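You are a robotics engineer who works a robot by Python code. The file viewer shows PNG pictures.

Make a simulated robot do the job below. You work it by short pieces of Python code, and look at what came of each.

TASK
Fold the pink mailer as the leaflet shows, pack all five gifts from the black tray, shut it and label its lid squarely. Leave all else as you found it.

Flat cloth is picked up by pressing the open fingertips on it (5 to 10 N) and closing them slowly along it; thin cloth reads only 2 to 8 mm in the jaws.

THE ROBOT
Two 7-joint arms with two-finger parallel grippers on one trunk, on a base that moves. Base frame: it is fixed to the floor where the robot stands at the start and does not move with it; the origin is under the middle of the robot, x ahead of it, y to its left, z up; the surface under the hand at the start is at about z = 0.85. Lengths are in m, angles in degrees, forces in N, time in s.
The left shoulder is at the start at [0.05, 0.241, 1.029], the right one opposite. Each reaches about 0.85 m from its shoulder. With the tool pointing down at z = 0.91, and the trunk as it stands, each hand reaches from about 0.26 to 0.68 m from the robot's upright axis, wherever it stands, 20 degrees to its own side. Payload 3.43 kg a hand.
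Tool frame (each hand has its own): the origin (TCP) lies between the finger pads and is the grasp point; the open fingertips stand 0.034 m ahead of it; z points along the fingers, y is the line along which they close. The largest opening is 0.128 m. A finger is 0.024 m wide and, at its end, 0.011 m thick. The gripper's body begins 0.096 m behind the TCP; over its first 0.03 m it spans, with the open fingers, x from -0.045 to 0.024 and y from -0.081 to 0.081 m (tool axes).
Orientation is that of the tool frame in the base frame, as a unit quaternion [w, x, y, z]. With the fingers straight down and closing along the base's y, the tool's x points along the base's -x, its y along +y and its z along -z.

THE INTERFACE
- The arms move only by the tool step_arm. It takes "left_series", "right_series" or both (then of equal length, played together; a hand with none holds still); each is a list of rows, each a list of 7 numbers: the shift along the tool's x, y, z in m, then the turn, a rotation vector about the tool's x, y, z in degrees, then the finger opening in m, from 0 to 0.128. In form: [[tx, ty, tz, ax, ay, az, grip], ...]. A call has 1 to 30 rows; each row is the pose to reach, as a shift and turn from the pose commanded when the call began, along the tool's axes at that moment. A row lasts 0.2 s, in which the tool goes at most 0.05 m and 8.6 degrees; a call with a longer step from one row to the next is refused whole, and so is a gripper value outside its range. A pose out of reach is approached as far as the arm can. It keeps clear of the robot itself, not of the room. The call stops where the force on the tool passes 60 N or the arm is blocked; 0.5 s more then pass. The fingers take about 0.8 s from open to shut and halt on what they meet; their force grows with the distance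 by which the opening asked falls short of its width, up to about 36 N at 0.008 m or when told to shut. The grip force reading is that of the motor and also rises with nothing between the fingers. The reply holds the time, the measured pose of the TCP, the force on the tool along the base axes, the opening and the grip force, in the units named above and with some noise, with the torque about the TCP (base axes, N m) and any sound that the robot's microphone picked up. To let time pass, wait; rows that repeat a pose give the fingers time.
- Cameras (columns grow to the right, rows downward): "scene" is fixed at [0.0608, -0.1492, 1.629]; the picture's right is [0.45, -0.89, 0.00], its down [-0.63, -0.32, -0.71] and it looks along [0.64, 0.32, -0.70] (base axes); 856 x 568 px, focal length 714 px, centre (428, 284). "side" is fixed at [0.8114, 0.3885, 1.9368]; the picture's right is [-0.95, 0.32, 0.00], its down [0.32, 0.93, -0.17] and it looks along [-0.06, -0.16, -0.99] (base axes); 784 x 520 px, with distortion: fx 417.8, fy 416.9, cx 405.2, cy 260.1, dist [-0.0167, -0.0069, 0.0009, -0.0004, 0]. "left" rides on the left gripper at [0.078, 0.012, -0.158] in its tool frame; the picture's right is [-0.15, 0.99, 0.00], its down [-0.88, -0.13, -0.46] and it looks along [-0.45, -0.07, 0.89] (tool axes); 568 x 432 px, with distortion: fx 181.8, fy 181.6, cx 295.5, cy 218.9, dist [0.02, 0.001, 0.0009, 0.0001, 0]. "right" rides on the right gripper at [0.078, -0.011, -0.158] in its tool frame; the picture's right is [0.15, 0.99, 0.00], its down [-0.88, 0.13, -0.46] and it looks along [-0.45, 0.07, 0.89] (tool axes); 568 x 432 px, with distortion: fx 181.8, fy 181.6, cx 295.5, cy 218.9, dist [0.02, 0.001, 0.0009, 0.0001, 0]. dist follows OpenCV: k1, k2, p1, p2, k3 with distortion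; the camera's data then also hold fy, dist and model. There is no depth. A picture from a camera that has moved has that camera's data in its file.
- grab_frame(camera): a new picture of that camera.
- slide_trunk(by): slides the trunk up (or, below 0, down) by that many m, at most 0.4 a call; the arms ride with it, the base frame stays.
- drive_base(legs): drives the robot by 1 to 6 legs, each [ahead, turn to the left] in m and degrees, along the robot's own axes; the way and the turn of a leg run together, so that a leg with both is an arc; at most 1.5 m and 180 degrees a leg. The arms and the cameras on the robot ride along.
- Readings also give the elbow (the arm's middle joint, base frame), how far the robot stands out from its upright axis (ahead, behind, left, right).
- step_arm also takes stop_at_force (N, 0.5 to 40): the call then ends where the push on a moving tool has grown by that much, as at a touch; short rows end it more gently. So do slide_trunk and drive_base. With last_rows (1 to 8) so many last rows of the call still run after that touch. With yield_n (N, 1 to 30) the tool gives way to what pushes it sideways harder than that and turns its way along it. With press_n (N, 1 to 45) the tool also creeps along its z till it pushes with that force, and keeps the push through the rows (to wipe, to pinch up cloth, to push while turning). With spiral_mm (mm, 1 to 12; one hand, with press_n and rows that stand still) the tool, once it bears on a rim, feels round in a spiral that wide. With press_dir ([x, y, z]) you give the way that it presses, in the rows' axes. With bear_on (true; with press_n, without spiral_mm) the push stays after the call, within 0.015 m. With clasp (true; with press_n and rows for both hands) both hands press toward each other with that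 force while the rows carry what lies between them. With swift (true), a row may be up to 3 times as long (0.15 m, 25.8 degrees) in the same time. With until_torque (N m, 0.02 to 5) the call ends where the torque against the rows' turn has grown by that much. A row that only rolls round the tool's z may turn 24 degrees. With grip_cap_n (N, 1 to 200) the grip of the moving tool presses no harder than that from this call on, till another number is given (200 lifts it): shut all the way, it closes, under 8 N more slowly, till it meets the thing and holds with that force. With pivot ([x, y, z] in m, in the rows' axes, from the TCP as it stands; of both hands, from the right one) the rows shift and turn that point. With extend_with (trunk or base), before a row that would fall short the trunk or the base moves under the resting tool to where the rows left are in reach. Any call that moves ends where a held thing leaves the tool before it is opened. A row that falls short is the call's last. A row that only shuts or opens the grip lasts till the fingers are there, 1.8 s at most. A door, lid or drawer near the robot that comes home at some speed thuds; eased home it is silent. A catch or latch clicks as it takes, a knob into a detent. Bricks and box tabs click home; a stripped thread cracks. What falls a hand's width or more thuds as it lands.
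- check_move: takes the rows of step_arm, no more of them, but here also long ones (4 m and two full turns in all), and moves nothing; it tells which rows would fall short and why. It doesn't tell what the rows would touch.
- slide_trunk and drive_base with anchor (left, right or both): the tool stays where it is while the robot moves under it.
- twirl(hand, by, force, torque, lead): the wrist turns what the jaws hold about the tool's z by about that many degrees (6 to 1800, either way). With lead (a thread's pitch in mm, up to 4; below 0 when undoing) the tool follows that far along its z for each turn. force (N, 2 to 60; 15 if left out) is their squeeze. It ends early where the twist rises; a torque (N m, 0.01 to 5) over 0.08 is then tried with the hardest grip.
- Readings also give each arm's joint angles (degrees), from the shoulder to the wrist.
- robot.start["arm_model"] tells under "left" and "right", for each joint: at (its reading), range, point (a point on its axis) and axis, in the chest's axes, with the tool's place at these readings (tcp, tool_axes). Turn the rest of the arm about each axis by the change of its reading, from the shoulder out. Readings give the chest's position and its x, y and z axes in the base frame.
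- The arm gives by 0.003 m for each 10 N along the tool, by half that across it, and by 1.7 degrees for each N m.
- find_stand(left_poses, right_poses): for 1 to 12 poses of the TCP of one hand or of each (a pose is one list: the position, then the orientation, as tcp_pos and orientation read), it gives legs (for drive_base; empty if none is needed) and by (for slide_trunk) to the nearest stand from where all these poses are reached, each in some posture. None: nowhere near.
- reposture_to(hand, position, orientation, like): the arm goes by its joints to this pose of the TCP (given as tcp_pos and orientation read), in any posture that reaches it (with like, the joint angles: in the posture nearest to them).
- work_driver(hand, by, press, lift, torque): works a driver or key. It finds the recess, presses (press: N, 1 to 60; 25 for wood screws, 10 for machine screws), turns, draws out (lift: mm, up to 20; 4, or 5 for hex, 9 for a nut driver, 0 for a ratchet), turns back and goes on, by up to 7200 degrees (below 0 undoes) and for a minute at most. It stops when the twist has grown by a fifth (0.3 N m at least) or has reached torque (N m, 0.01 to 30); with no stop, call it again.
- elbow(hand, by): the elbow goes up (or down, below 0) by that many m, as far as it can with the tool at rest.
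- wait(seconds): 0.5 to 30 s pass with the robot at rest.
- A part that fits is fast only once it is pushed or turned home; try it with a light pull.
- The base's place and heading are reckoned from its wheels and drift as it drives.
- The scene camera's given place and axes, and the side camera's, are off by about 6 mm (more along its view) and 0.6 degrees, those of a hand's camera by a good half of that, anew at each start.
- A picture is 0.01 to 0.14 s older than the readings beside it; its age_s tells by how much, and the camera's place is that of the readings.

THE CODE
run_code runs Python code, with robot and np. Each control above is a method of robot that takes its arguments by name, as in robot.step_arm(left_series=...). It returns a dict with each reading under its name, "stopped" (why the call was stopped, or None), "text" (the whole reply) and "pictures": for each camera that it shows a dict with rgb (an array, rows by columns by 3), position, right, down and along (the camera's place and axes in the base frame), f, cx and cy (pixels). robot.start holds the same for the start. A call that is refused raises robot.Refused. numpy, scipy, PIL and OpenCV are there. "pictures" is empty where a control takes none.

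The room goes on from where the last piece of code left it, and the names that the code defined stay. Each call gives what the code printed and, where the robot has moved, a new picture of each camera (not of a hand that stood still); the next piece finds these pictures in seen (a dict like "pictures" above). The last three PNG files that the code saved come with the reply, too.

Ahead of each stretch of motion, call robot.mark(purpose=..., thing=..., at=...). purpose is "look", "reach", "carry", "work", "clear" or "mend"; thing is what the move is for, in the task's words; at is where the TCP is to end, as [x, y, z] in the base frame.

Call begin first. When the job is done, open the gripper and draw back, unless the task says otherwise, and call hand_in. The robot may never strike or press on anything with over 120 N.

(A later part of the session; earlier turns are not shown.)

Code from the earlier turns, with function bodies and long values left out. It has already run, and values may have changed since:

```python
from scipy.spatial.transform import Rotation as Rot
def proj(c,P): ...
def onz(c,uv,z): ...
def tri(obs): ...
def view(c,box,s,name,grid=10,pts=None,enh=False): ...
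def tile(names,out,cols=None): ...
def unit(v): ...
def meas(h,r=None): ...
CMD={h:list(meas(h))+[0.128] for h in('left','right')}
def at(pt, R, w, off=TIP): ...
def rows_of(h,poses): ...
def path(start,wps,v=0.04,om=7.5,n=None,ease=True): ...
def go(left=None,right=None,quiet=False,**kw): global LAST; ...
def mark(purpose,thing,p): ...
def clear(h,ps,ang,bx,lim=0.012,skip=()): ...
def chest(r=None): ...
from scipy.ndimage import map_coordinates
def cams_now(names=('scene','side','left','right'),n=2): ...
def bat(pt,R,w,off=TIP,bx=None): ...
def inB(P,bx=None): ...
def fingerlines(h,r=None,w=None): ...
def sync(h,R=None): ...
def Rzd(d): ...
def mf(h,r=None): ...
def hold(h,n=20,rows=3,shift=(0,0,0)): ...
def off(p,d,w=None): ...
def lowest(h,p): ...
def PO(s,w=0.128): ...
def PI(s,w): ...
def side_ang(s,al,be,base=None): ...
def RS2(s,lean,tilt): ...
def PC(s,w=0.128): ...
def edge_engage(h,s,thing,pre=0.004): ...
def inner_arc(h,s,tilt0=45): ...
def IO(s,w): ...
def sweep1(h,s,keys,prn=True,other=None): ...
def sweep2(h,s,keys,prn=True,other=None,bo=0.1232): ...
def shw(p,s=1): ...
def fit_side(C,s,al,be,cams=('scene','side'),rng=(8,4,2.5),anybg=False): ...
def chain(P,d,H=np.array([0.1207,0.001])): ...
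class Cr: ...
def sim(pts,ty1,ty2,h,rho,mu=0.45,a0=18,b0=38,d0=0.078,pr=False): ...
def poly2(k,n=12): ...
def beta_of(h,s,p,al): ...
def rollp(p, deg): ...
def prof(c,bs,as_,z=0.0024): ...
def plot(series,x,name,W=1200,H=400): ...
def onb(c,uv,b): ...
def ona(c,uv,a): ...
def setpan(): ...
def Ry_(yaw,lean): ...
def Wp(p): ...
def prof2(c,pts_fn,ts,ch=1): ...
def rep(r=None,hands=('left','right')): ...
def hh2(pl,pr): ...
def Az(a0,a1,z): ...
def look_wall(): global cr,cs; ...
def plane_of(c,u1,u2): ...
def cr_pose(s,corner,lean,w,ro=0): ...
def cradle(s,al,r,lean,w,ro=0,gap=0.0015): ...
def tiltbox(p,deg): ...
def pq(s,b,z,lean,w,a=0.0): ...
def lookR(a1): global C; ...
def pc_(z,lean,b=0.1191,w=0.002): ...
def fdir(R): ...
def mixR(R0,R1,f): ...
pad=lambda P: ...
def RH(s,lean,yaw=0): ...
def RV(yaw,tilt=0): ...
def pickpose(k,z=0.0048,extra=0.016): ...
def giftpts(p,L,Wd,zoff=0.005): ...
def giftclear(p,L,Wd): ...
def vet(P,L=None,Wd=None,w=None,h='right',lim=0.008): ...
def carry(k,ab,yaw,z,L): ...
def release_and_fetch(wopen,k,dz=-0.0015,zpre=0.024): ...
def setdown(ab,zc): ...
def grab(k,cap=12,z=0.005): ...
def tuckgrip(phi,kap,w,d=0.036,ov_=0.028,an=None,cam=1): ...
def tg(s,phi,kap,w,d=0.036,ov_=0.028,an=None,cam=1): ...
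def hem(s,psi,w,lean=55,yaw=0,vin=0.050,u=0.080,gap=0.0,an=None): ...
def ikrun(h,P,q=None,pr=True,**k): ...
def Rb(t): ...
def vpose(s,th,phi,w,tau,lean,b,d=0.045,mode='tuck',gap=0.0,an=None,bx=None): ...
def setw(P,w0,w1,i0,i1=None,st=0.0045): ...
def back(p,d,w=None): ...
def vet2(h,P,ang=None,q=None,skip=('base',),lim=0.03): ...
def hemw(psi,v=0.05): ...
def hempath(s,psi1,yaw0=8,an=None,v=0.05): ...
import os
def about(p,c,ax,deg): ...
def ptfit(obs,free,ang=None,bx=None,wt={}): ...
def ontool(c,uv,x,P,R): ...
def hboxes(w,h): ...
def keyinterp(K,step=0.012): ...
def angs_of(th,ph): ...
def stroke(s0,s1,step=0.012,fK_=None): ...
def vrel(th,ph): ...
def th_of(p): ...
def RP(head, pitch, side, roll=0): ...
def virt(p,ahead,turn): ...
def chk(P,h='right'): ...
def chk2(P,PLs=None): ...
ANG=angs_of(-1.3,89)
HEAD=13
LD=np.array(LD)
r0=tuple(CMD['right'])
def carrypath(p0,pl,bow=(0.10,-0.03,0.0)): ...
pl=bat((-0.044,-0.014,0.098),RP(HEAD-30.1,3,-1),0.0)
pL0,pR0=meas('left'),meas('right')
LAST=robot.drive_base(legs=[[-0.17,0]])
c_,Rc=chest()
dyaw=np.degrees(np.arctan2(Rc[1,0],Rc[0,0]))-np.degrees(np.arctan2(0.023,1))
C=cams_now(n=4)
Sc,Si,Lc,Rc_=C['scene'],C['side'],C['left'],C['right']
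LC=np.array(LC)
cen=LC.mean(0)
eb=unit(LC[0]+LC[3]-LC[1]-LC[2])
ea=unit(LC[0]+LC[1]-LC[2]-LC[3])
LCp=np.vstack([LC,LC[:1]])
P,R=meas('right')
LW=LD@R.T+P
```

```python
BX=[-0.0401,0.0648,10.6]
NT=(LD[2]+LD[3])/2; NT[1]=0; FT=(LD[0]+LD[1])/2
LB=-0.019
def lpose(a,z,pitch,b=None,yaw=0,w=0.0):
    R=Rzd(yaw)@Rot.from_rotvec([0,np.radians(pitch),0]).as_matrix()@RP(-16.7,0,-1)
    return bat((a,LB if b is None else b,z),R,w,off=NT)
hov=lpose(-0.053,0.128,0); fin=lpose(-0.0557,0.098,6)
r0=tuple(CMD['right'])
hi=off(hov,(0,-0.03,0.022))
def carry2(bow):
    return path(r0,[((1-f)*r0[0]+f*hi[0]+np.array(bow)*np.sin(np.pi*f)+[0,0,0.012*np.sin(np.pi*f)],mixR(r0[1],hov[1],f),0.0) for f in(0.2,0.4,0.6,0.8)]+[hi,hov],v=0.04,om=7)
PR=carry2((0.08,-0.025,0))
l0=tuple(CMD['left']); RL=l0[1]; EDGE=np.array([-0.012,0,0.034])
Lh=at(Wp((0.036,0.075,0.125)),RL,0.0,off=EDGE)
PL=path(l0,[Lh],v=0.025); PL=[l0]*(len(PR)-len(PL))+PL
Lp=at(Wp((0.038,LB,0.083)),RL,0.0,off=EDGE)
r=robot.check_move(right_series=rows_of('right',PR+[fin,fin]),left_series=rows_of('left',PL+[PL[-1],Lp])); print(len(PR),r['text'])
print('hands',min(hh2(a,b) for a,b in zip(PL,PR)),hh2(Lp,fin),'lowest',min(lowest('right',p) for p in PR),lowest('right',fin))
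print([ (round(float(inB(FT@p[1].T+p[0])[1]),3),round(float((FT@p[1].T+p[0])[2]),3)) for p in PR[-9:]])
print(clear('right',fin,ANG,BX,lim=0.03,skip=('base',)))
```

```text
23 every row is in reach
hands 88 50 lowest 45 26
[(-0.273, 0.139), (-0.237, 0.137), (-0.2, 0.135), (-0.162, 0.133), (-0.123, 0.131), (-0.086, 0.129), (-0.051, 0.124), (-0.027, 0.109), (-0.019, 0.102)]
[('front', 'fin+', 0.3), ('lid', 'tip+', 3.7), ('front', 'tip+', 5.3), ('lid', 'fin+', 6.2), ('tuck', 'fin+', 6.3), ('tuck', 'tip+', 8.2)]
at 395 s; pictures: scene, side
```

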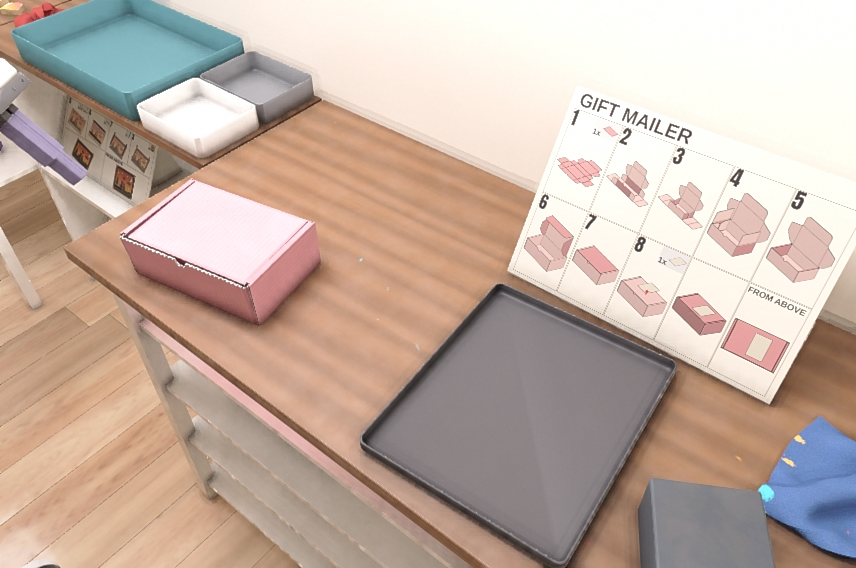

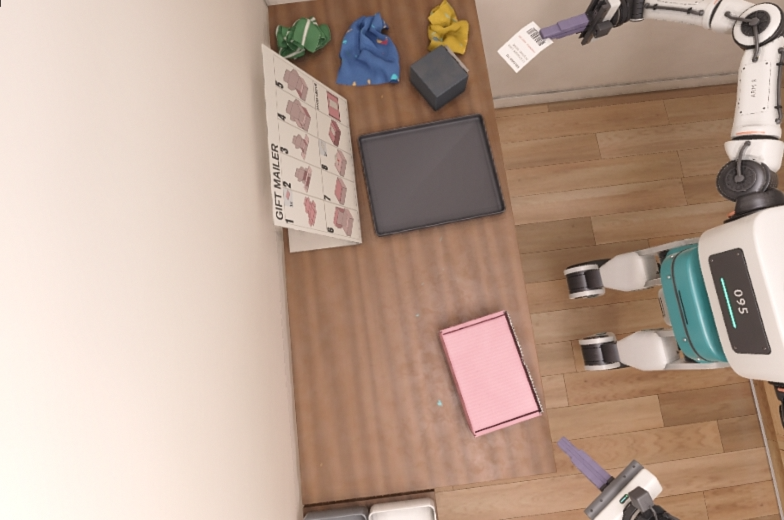

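```python
hov=lpose(-0.053,0.131,0); hi=off(hov,(0,-0.03,0.020))
PR=carry2((0.08,-0.025,0))
PL=path(l0,[Lh],v=0.025); PL=[l0]*(len(PR)-len(PL))+PL
mc=min([c[0][2] for c in (clear('right',p,ANG,BX,lim=0.06,skip=('base',)) for p in PR) if c]); print(mc); assert mc>20
mark('carry','label',hov)
go(left=PL,right=PR,quiet=True); rep()
C=cams_now(n=4); Sc,Si,Lc,Rc_=C['scene'],C['side'],C['left'],C['right']
P,R=meas('right'); LW=LD@R.T+P; LWp=np.vstack([LW,LW[:1]]); print((inB(LW)*1e3).round(1))
view(Sc,(110,150,330,335),4.6,'a.png',pts=[proj(Sc,LWp)]); view(Si,(430,300,570,445),6.5,'b.png',pts=[proj(Si,LWp)])
view(Lc,(220,40,440,270),4.4,'c.png',pts=[proj(Lc,LWp),proj(Lc,LCp)])
```

```text
30.5
t 402.6 stopped: None
  left tip [-10.5 136.6 131.9] F [-0.5  0.8 -0.4] M [ 0.   -0.02 -0.02] w 0.0 24.5 dev [ 2.5 -0.1 -0.1] [-0.8  0.2 -0.1] q [ 113   36 -113   68  -50   58  -34]
  right tip [-72.5  45.9 137.9] F [ 0.5 -0.5  0.3] M [-0.01 -0.   -0.01] w 0.0001 36.5 dev [2.  1.9 6.6] [ 0.4 -0.5  0.1] q [  85   -6 -107   93   -2 -107   17]
[[ 60.5  21.5 113.1]
 [ 60.6 -55.3 112.6]
 [-50.5 -55.8 137.5]
 [-50.8  20.9 138.3]]
at 403 s; pictures: scene, right, left, side, a.png, b.png, c.png
```

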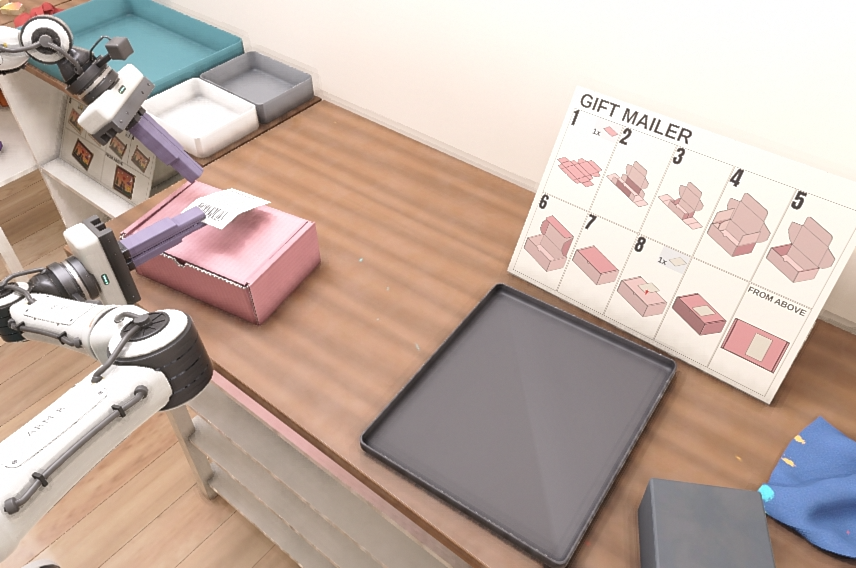

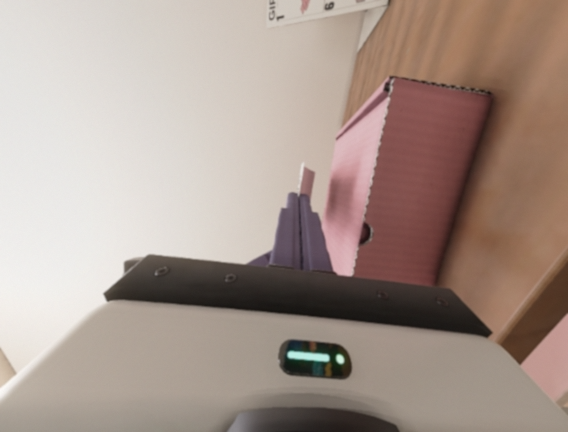

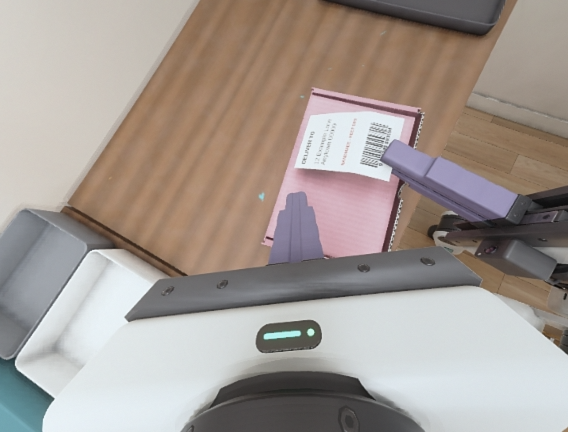

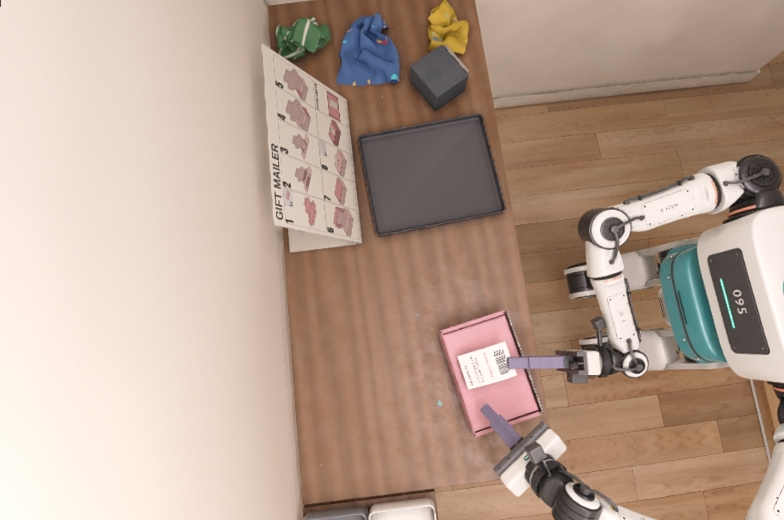

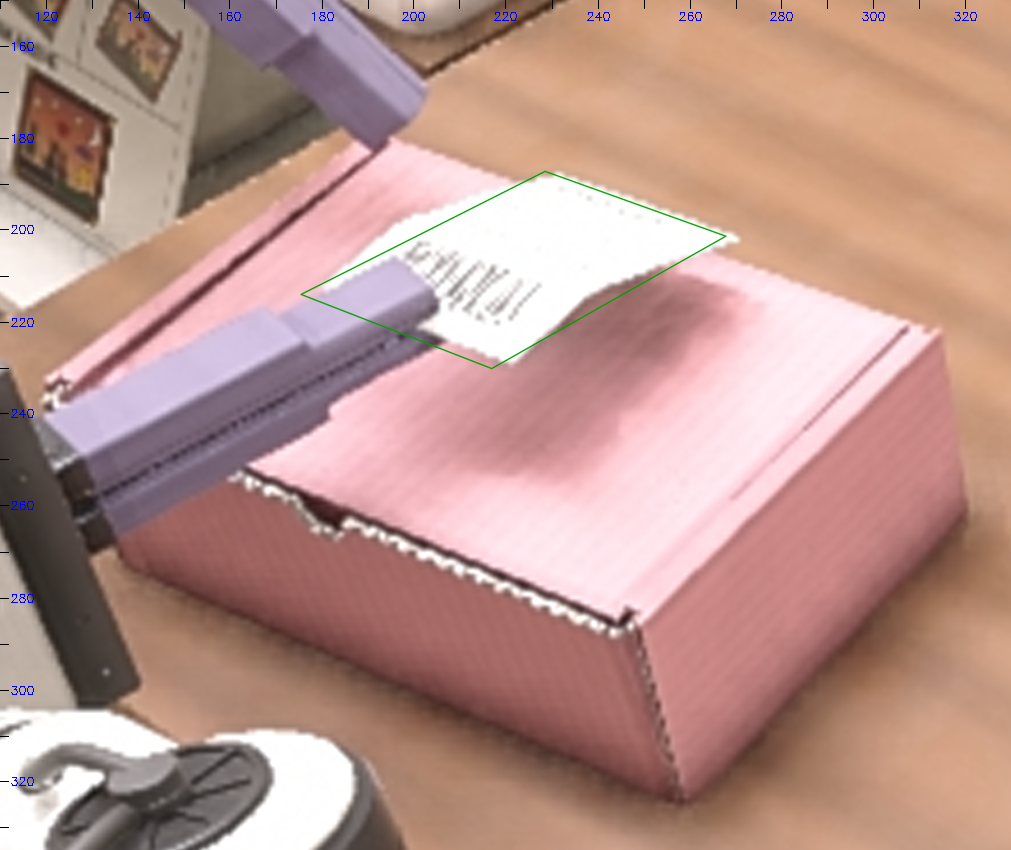

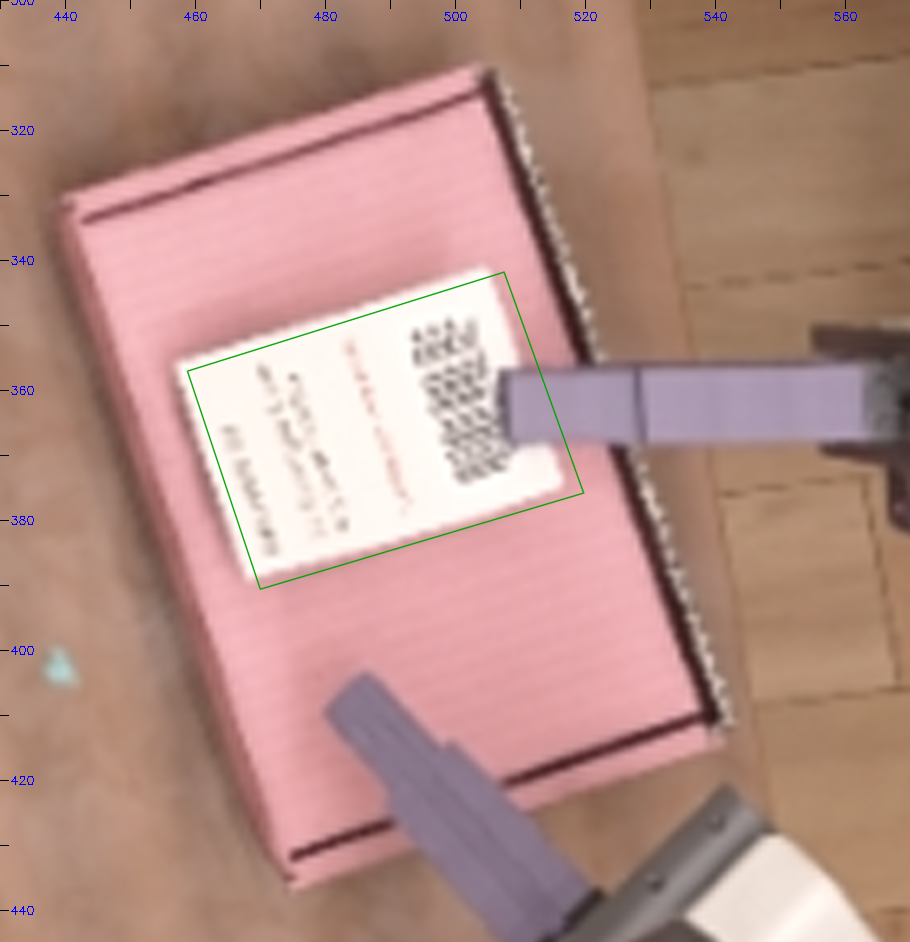

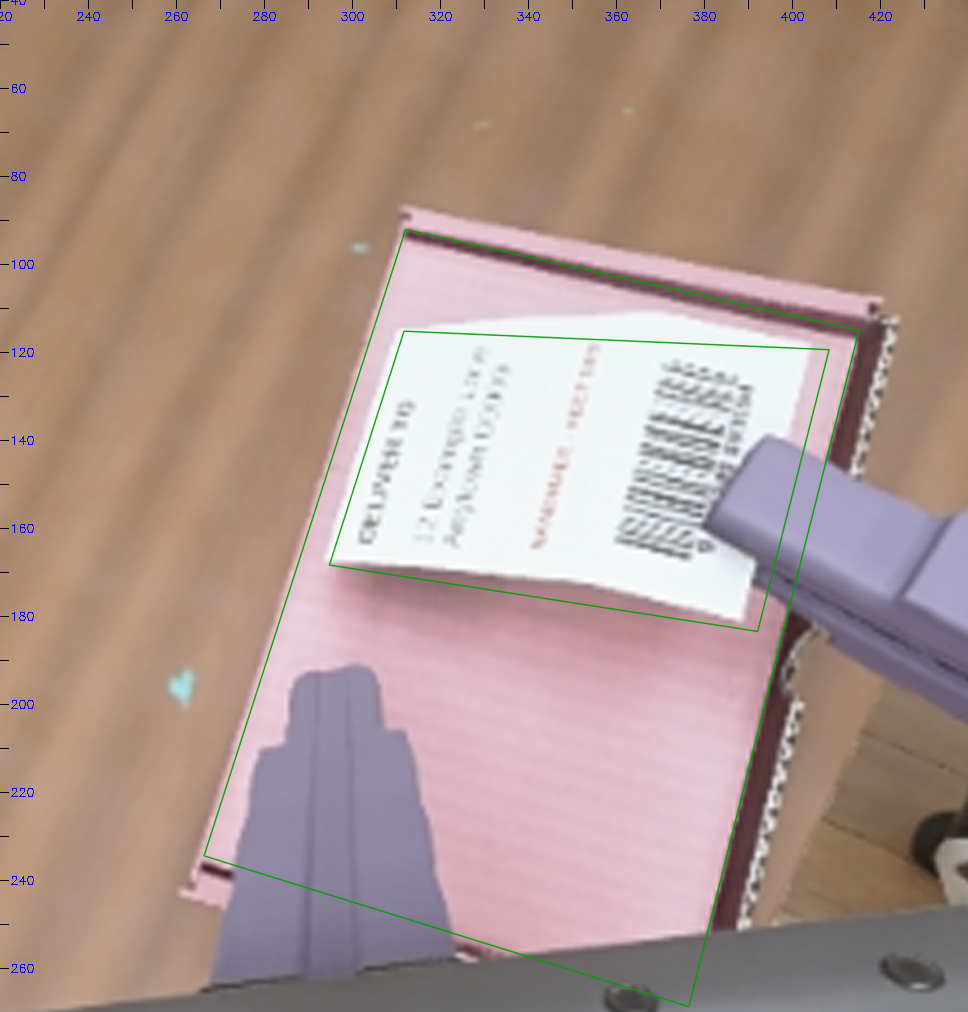

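```python
M={}
for nm,o in(('FL',[(Sc,(230,187.4)),(Si,(468,389.4))]),('FR',[(Sc,(270.9,202.2)),(Si,(456.8,355.4))]),('NR',[(Sc,(221.5,229.1)),(Si,(504.9,340.9))]),('NL',[(Lc,(389.1,181.4)),(Si,(516.9,374.8))])):
    p,e=tri(o); M[nm]=inB(p); print(nm,(M[nm]*1e3).round(1),np.round(np.array(e)*1e3,1))
for nm,u in(('FL',(294.1,167.3)),('FR',(310,114.8)),('NR',(404.3,117.7)),('NL',(389.1,181.4))):
    print('Lcam',nm,(inB(onz(Lc,u,M[nm][2])[0])*1e3).round(1))
# sub-pixel edge directions in the side picture
def edge(c,p0,p1,z0,z1,sign,ch=1,rg=3):
    p0=np.array(p0,float);p1=np.array(p1,float); t=np.linspace(0.12,0.88,30); u=p0+t[:,None]*(p1-p0); n=unit(np.array([-(p1-p0)[1],(p1-p0)[0]]))
    s=np.arange(-rg,rg+.01,0.1); Q=u[:,None]+s[None,:,None]*n; V=map_coordinates(c['rgb'][...,ch].astype(float),[Q[...,1],Q[...,0]],order=3)
    G=np.clip(sign*np.gradient(V,axis=1),0,None); G=np.clip(G-0.4*G.max(1,keepdims=True),0,None); o=(G*s).sum(1)/G.sum(1)
    X=np.array([inB(onz(c,u[i]+o[i]*n,z0+(z1-z0)*t[i])[0]) for i in range(len(t))]); m=X.mean(0); d=np.linalg.svd(X[:,:2]-m[:2])[2][0]
    return (m*1e3).round(1),round(float((np.degrees(np.arctan2(d[1],d[0]))+45)%90-45),2)
print('label far',edge(Si,(456.8,355.4),(468,389.4),M['FR'][2],M['FL'][2],-1),'right',edge(Si,(456.8,355.4),(504.9,340.9),M['FR'][2]+.002,M['NR'][2]+.004,1),'left',edge(Si,(468,389.4),(516.9,374.8),M['FL'][2]+.002,M['NL'][2]+.004,-1))
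print('lid right',edge(Si,(442.5,334.3),(504,314.9),.084,.080,1,rg=1.6),'lid back',edge(Si,(442.5,334.3),(474.6,431.1),.084,.084,-1,rg=2))
```

```text
FL [ 62.9  18.9 111.9] [1.3 1.3]
FR [ 63.2 -59.6 110.5] [0.4 0.4]
NR [-45.6 -59.6 137. ] [0.3 0.3]
NL [-47.4  17.9 134.7] [1. 1.]
Lcam FL [ 62.   19.9 111.9]
Lcam FR [ 63.4 -56.8 110.5]
Lcam NR [-46.1 -57.3 137. ]
Lcam NL [-48.4  17.9 134.7]
label far (array([ 64.1, -20.8, 111.2]), -0.09) right (array([  8.8, -59.2, 126.8]), 0.31) left (array([  8.8,  18.2, 126.3]), -0.33)
lid right (array([   0.7, -112.1,   82. ]), -0.16) lid back (array([79.5,  1.2, 84. ]), -0.1)
at 403 s; pictures: none, as the robot has not moved
```

```python
sync('right'); sync('left')
r0=tuple(CMD['right']); BQ=-0.0168
td=lpose(-0.0560,0.1108,0,b=BQ); fin=lpose(-0.0593,0.1008,6,b=BQ)
PR=path(r0,[lpose(-0.0555,0.122,0,b=BQ),td,lpose(-0.0578,0.1050,3.3,b=BQ),fin],v=0.008,om=2)
l0=tuple(CMD['left'])
Lp0=at(Wp((0.040,-0.019,0.098)),RL,0.0,off=EDGE)
PL=path(l0,[at(Wp((0.039,0.015,0.113)),RL,0.0,off=EDGE),Lp0],v=0.02); PL=[l0]*max(0,len(PR)+2-len(PL))+PL
print(len(PR),len(PL))
mark('carry','label',fin)
go(left=PL,right=PR,quiet=True); rep()
C=cams_now(n=3); Sc,Si,Lc,Rc_=C['scene'],C['side'],C['left'],C['right']
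TG=Wp([(0.0585,0.018,0.0835),(0.0585,-0.059,0.0835),(-0.057,-0.059,0.0803),(-0.057,0.018,0.0803),(0.0585,0.018,0.0835)])
view(Sc,(130,160,330,310),5,'a.png',pts=[proj(Sc,TG)]); view(Si,(430,300,570,445),6,'b.png',pts=[proj(Si,TG)])
view(Rc_,(260,120,380,280),6,'c.png')
```

```text
9 11
t 405.3 stopped: None
  left tip [  8.2  44.  104.7] F [ 0.5 -0.8  1.4] M [0. 0. 0.] w 0.0 24.3 dev [-0.5 -0.6 -1.2] [-0.8 -0.   0. ] q [ 110   23 -114   62  -50   52  -28]
  right tip [-79.1  43.1 101. ] F [-0.7  1.4  0.3] M [-0.04  0.02  0.  ] w 0.0001 35.6 dev [ 2.4 -2.7  1.2] [ 0.5 -0.8  0.2] q [  82   -5 -106   94    0 -106   16]
at 405 s; pictures: scene, right, left, side, a.png, b.png, c.png
```

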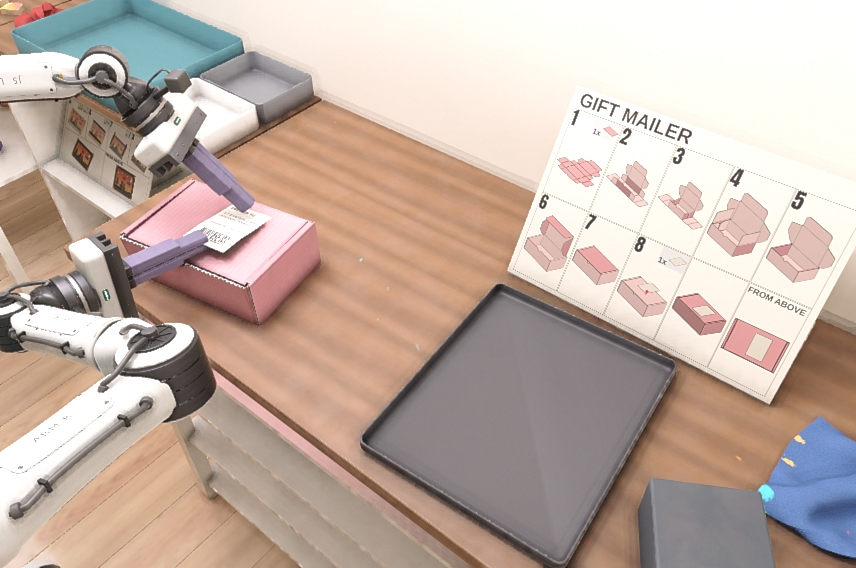

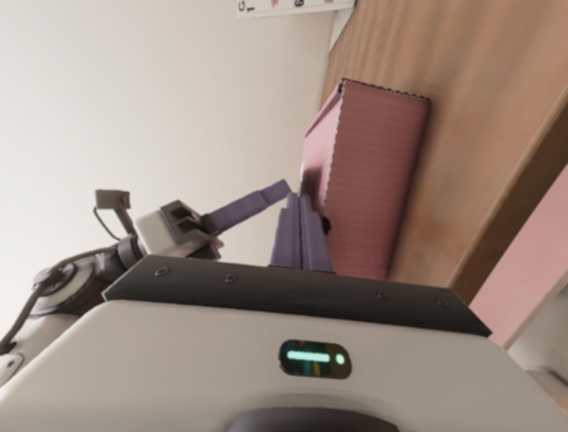

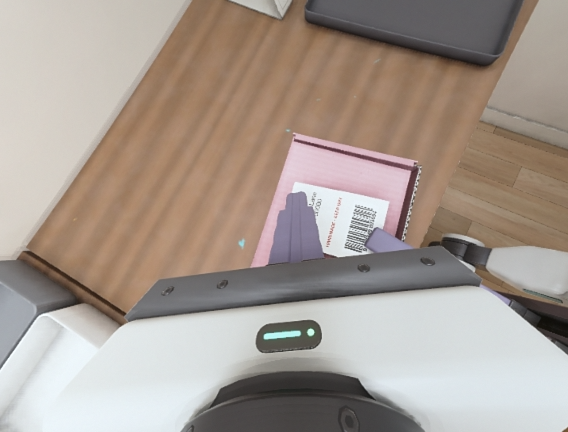

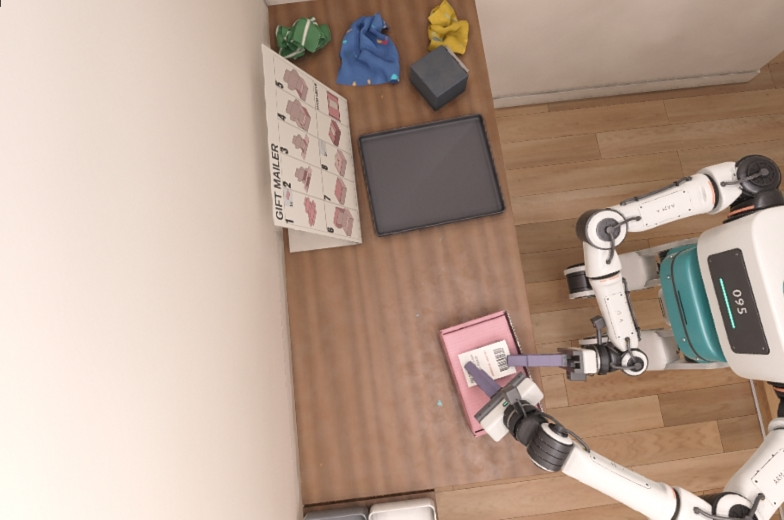

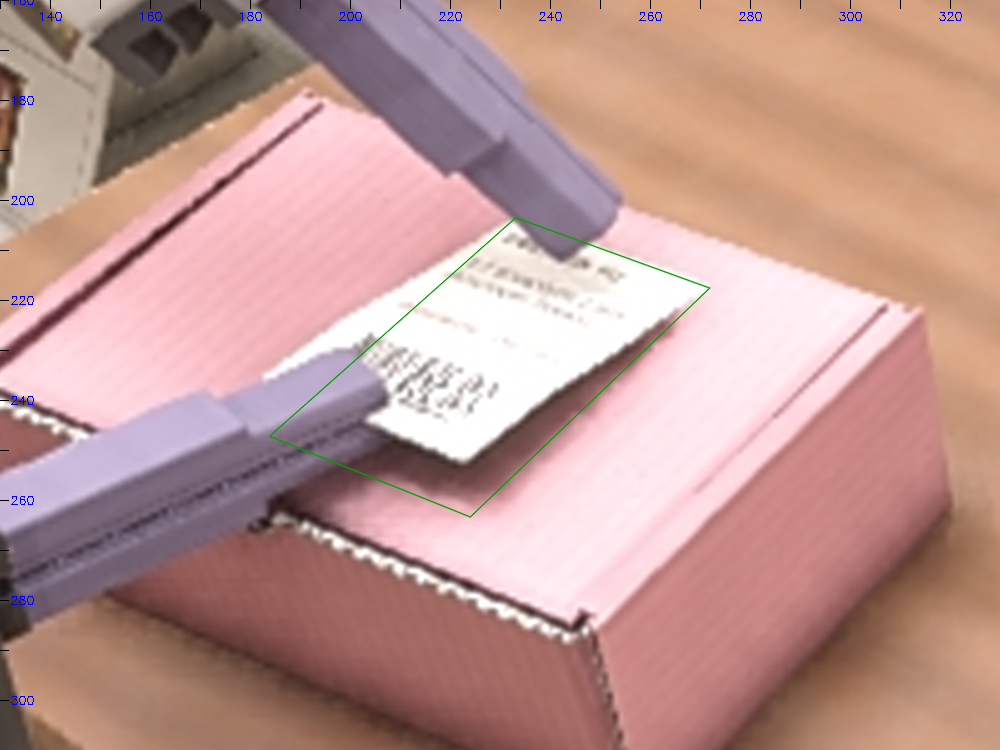

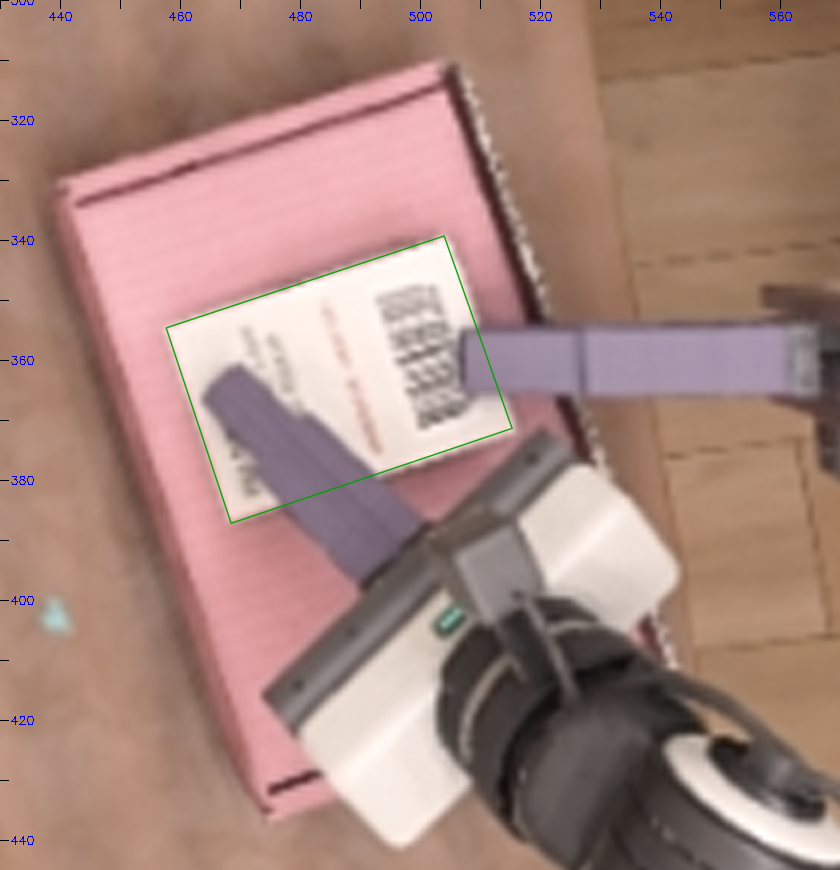

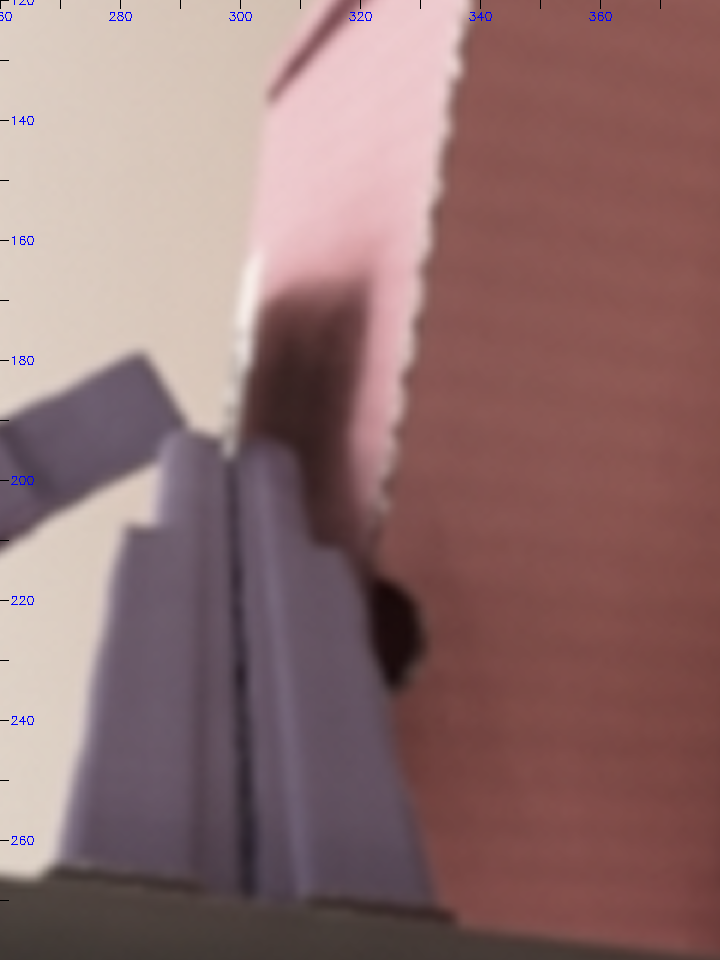

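```python
mark('work','label',off(Lp0,(0,0,-0.015)))
hold('left',n=7,rows=4); rep()
P,R=meas('left'); print(inB(P+R@EDGE)*1e3)
C=cams_now(('scene','side','right'),n=2); Sc,Si,Rc_=C['scene'],C['side'],C['right']
view(Sc,(130,160,330,310),5,'a.png',pts=[proj(Sc,TG)])
```

```text
t 406.4 stopped: None
  left tip [ 8.5 44.3 94.2] F [ 0.2 -0.4 -0.9] M [ 0.01 -0.02 -0.03] w 0.0 24.3 dev [0. 0. 0.] [-0.8 -0.   0. ] q [ 108   23 -114   63  -51   51  -28]
  right tip [-79.1  43.  100.9] F [-0.1  0.5  0.7] M [-0.02 -0.04  0.02] w 0.0001 35.3 dev [ 2.1 -2.   1.3] [ 0.5 -0.8  0.2] q [  82   -5 -106   94    0 -106   16]
  > left_mean force: [0.02, 0.08, -0.08]
  > left_still pressing with: 7
  > right_mean force: [-0.23, -0.29, 0.01]
[ 39.9351 -20.2244  87.1841]
at 406 s; pictures: scene, left, side, a.png
```

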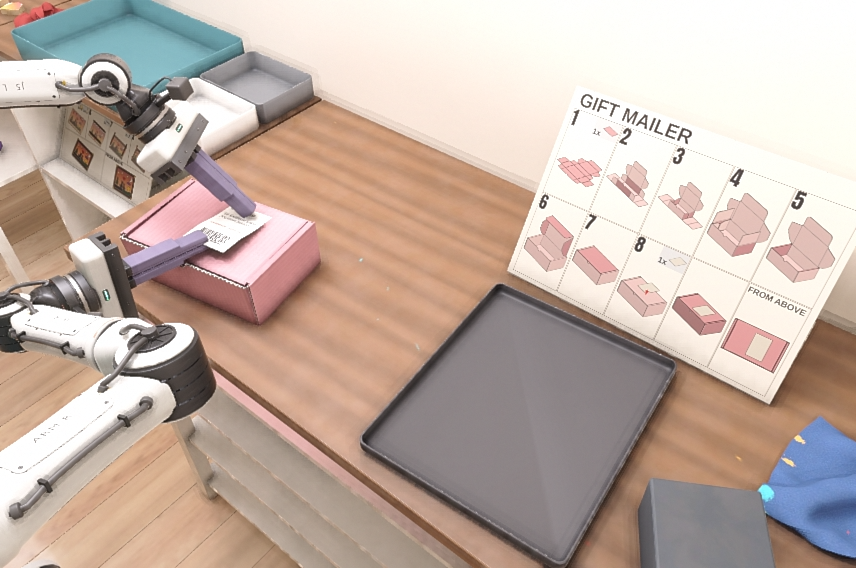

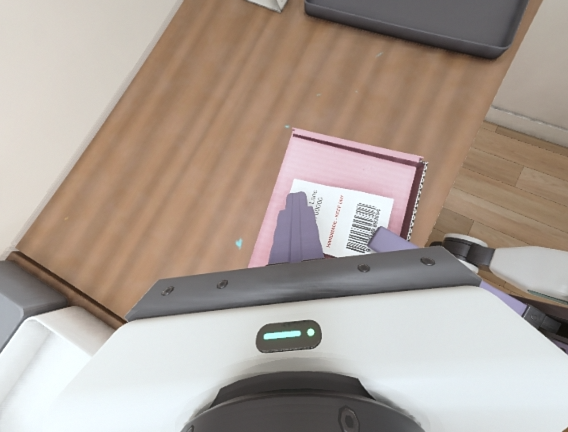

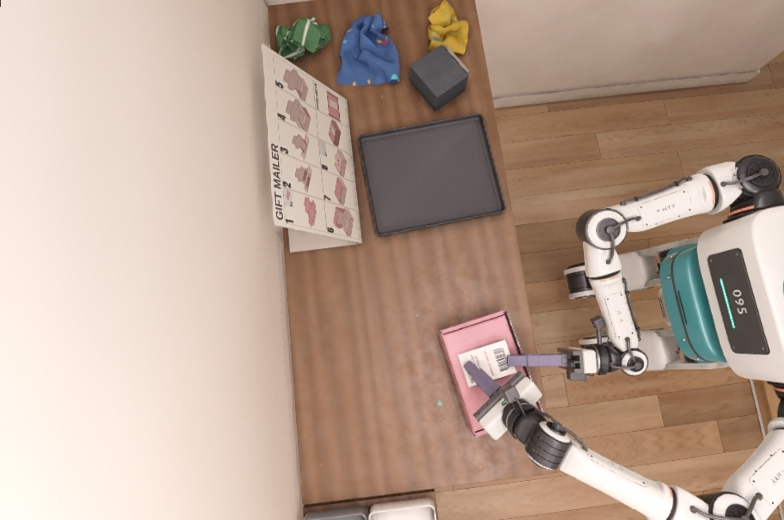

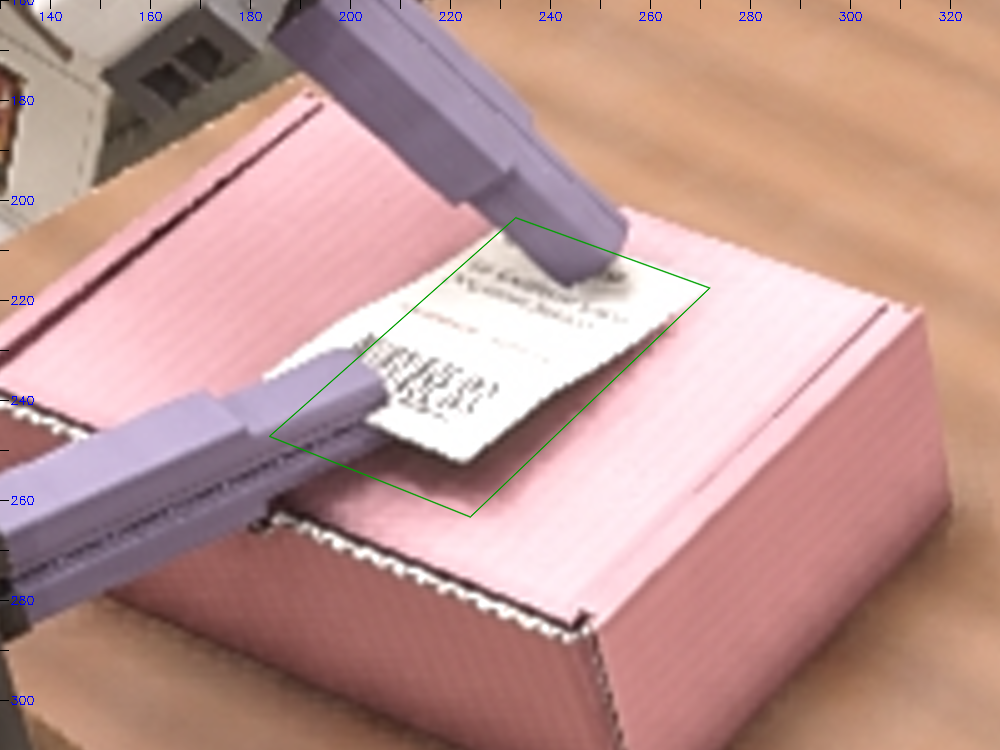

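```python
LAST=robot.wait(seconds=1.2); rep()
P,R=meas('left'); print(inB(P+R@EDGE)*1e3)
assert mf('left')[2]>3.5
r0=tuple(CMD['right']); ro=off(r0,(0,0,0.003),0.008)
PR=[ro]
mark('clear','label',off(ro,(-0.06,0,0.004)))
go(right=PR,quiet=True); print(LAST['right_width'])
assert LAST['right_width']>0.005
PR=path(ro,[off(ro,(-0.025,0,0.001)),off(ro,(-0.058,0,0.002))],v=0.012)
go(right=PR,quiet=True); rep()
C=cams_now(n=3); Sc,Si,Lc,Rc_=C['scene'],C['side'],C['left'],C['right']
view(Sc,(130,160,330,310),5,'a.png',pts=[proj(Sc,TG)]); view(Rc_,(270,70,450,280),4.5,'b.png')
```

```text
t 407.6 stopped: None
  left tip [ 8.1 44.3 91.3] F [-0.8  0.   5.3] M [-0.02  0.02  0.  ] w 0.0 24.5 dev [ 0.   0.2 -5.9] [-1.2 -0.1 -0.1] q [ 108   23 -114   63  -51   50  -28]
  right tip [-78.7  43.  100.8] F [ 2.5 -0.1 -1.6] M [-0.04  0.05  0.05] w 0.0001 36.2 dev [ 2.5 -2.1  1.2] [ 0.4 -0.7  0.2] q [  82   -5 -106   94    0 -106   16]
  > left_mean force: [-0.92, 0.28, 2.15]
  > left_still pressing with: 7
  > right_mean force: [1.32, -0.26, -0.61]
[ 39.5361 -20.1875  84.2546]
0.0085
t 410.2 stopped: None
  left tip [ 8.2 44.5 91.2] F [-2.3 -0.3  6.7] M [-0.01 -0.02 -0.01] w 0.0 24.7 dev [ 0.9  0.5 -6.8] [-1.1 -0.3 -0. ] q [ 108   23 -114   64  -51   50  -28]
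  right tip [-137.8   32.8  104.2] F [ 0.6 -0.1  0.5] M [-0.02  0.02  0.  ] w 0.0085 0.0 dev [ 0.4 -1.4 -0.5] [ 0.4 -0.9 -0. ] q [  97  -12 -119  104   22 -114   36]
  > left_still pressing with: 7
at 410 s; pictures: scene, right, left, side, a.png, b.png
```

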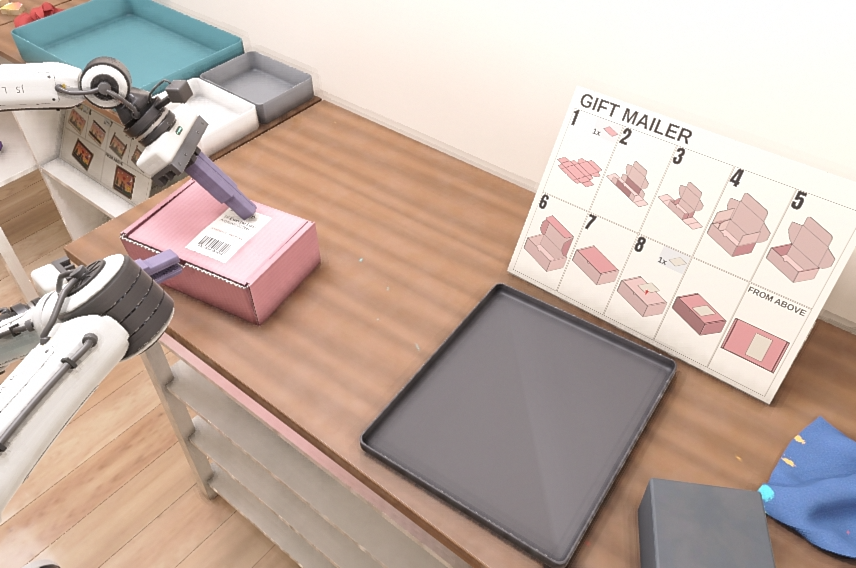

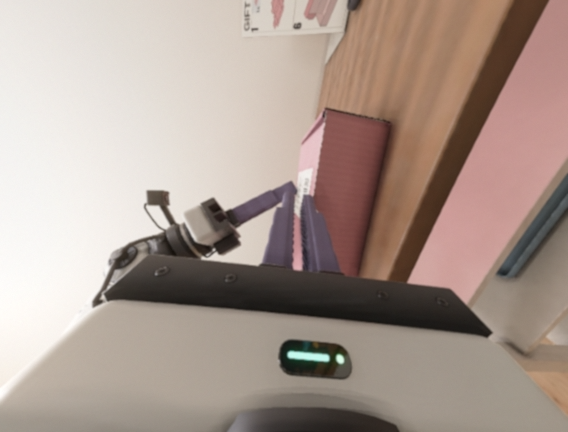

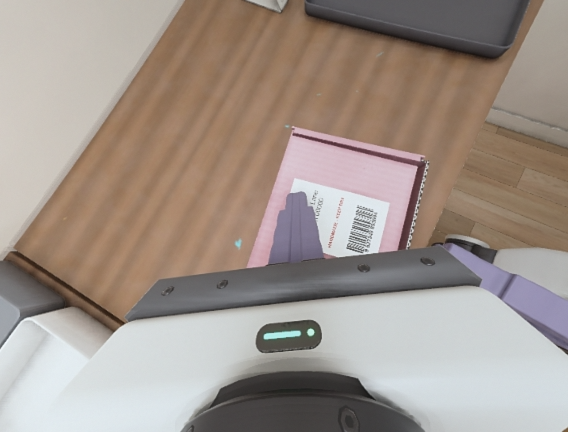

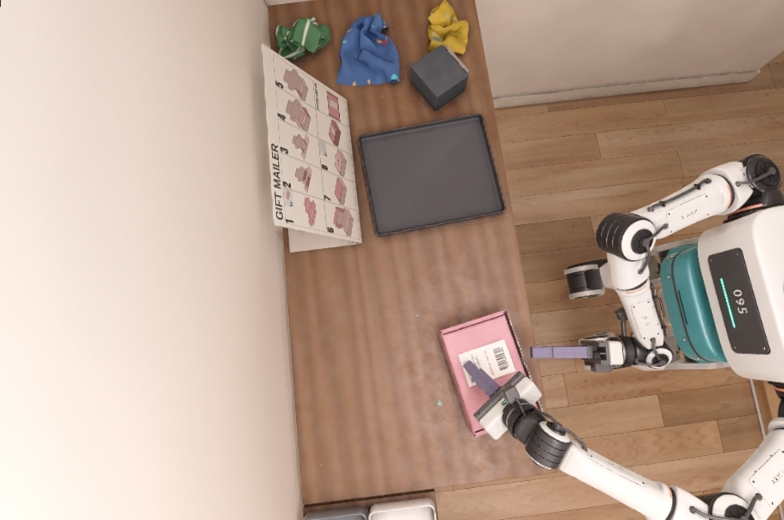

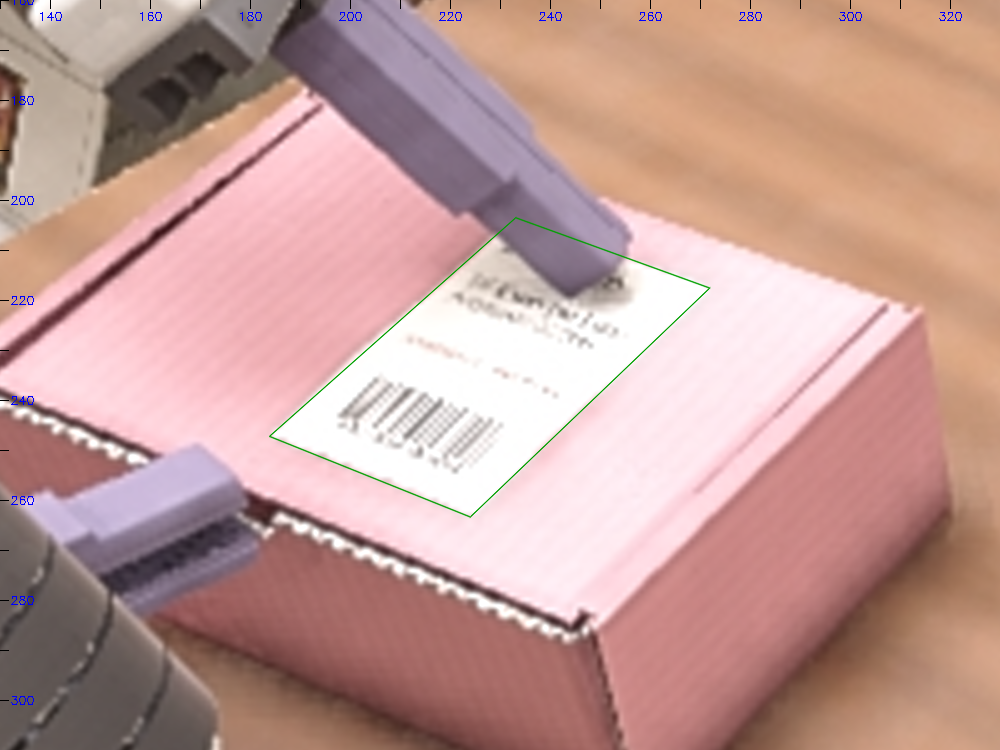

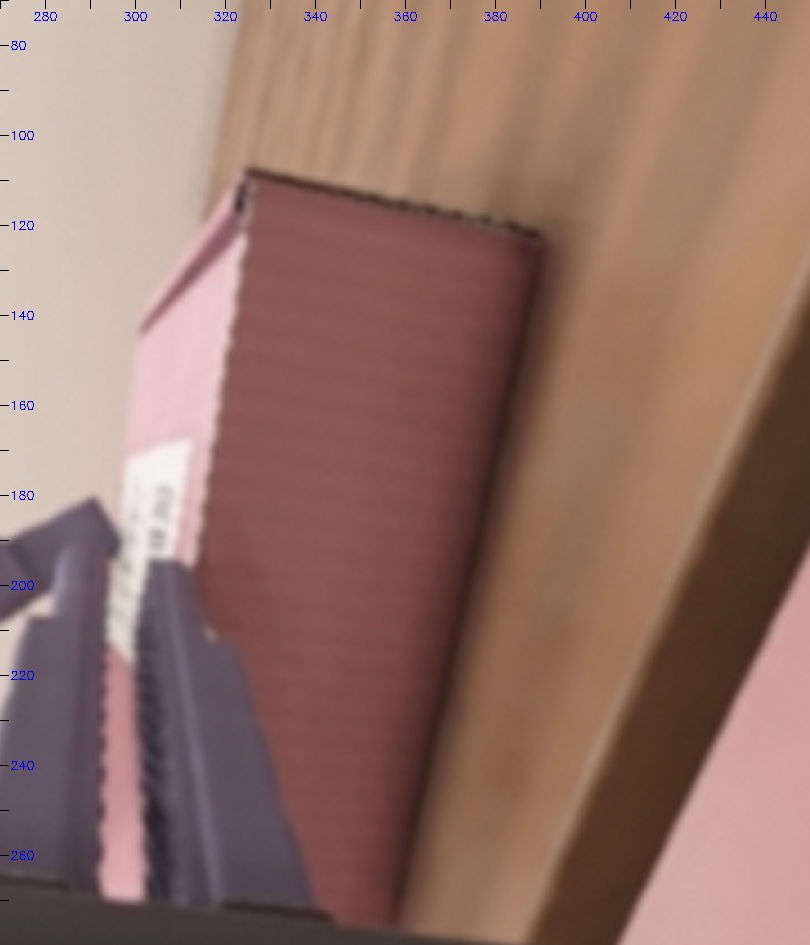

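```python
view(Sc,(228,270,275,332),12,'a.png',grid=5); view(Si,(490,300,525,335),16,'b.png',grid=5); view(Lc,(395,145,440,200),12,'c.png',grid=5)
tile(['a.png','b.png','c.png'],'d.png')
for f in('a.png','b.png','c.png'): os.remove(f)
```

```text
at 410 s; pictures: d.png
```

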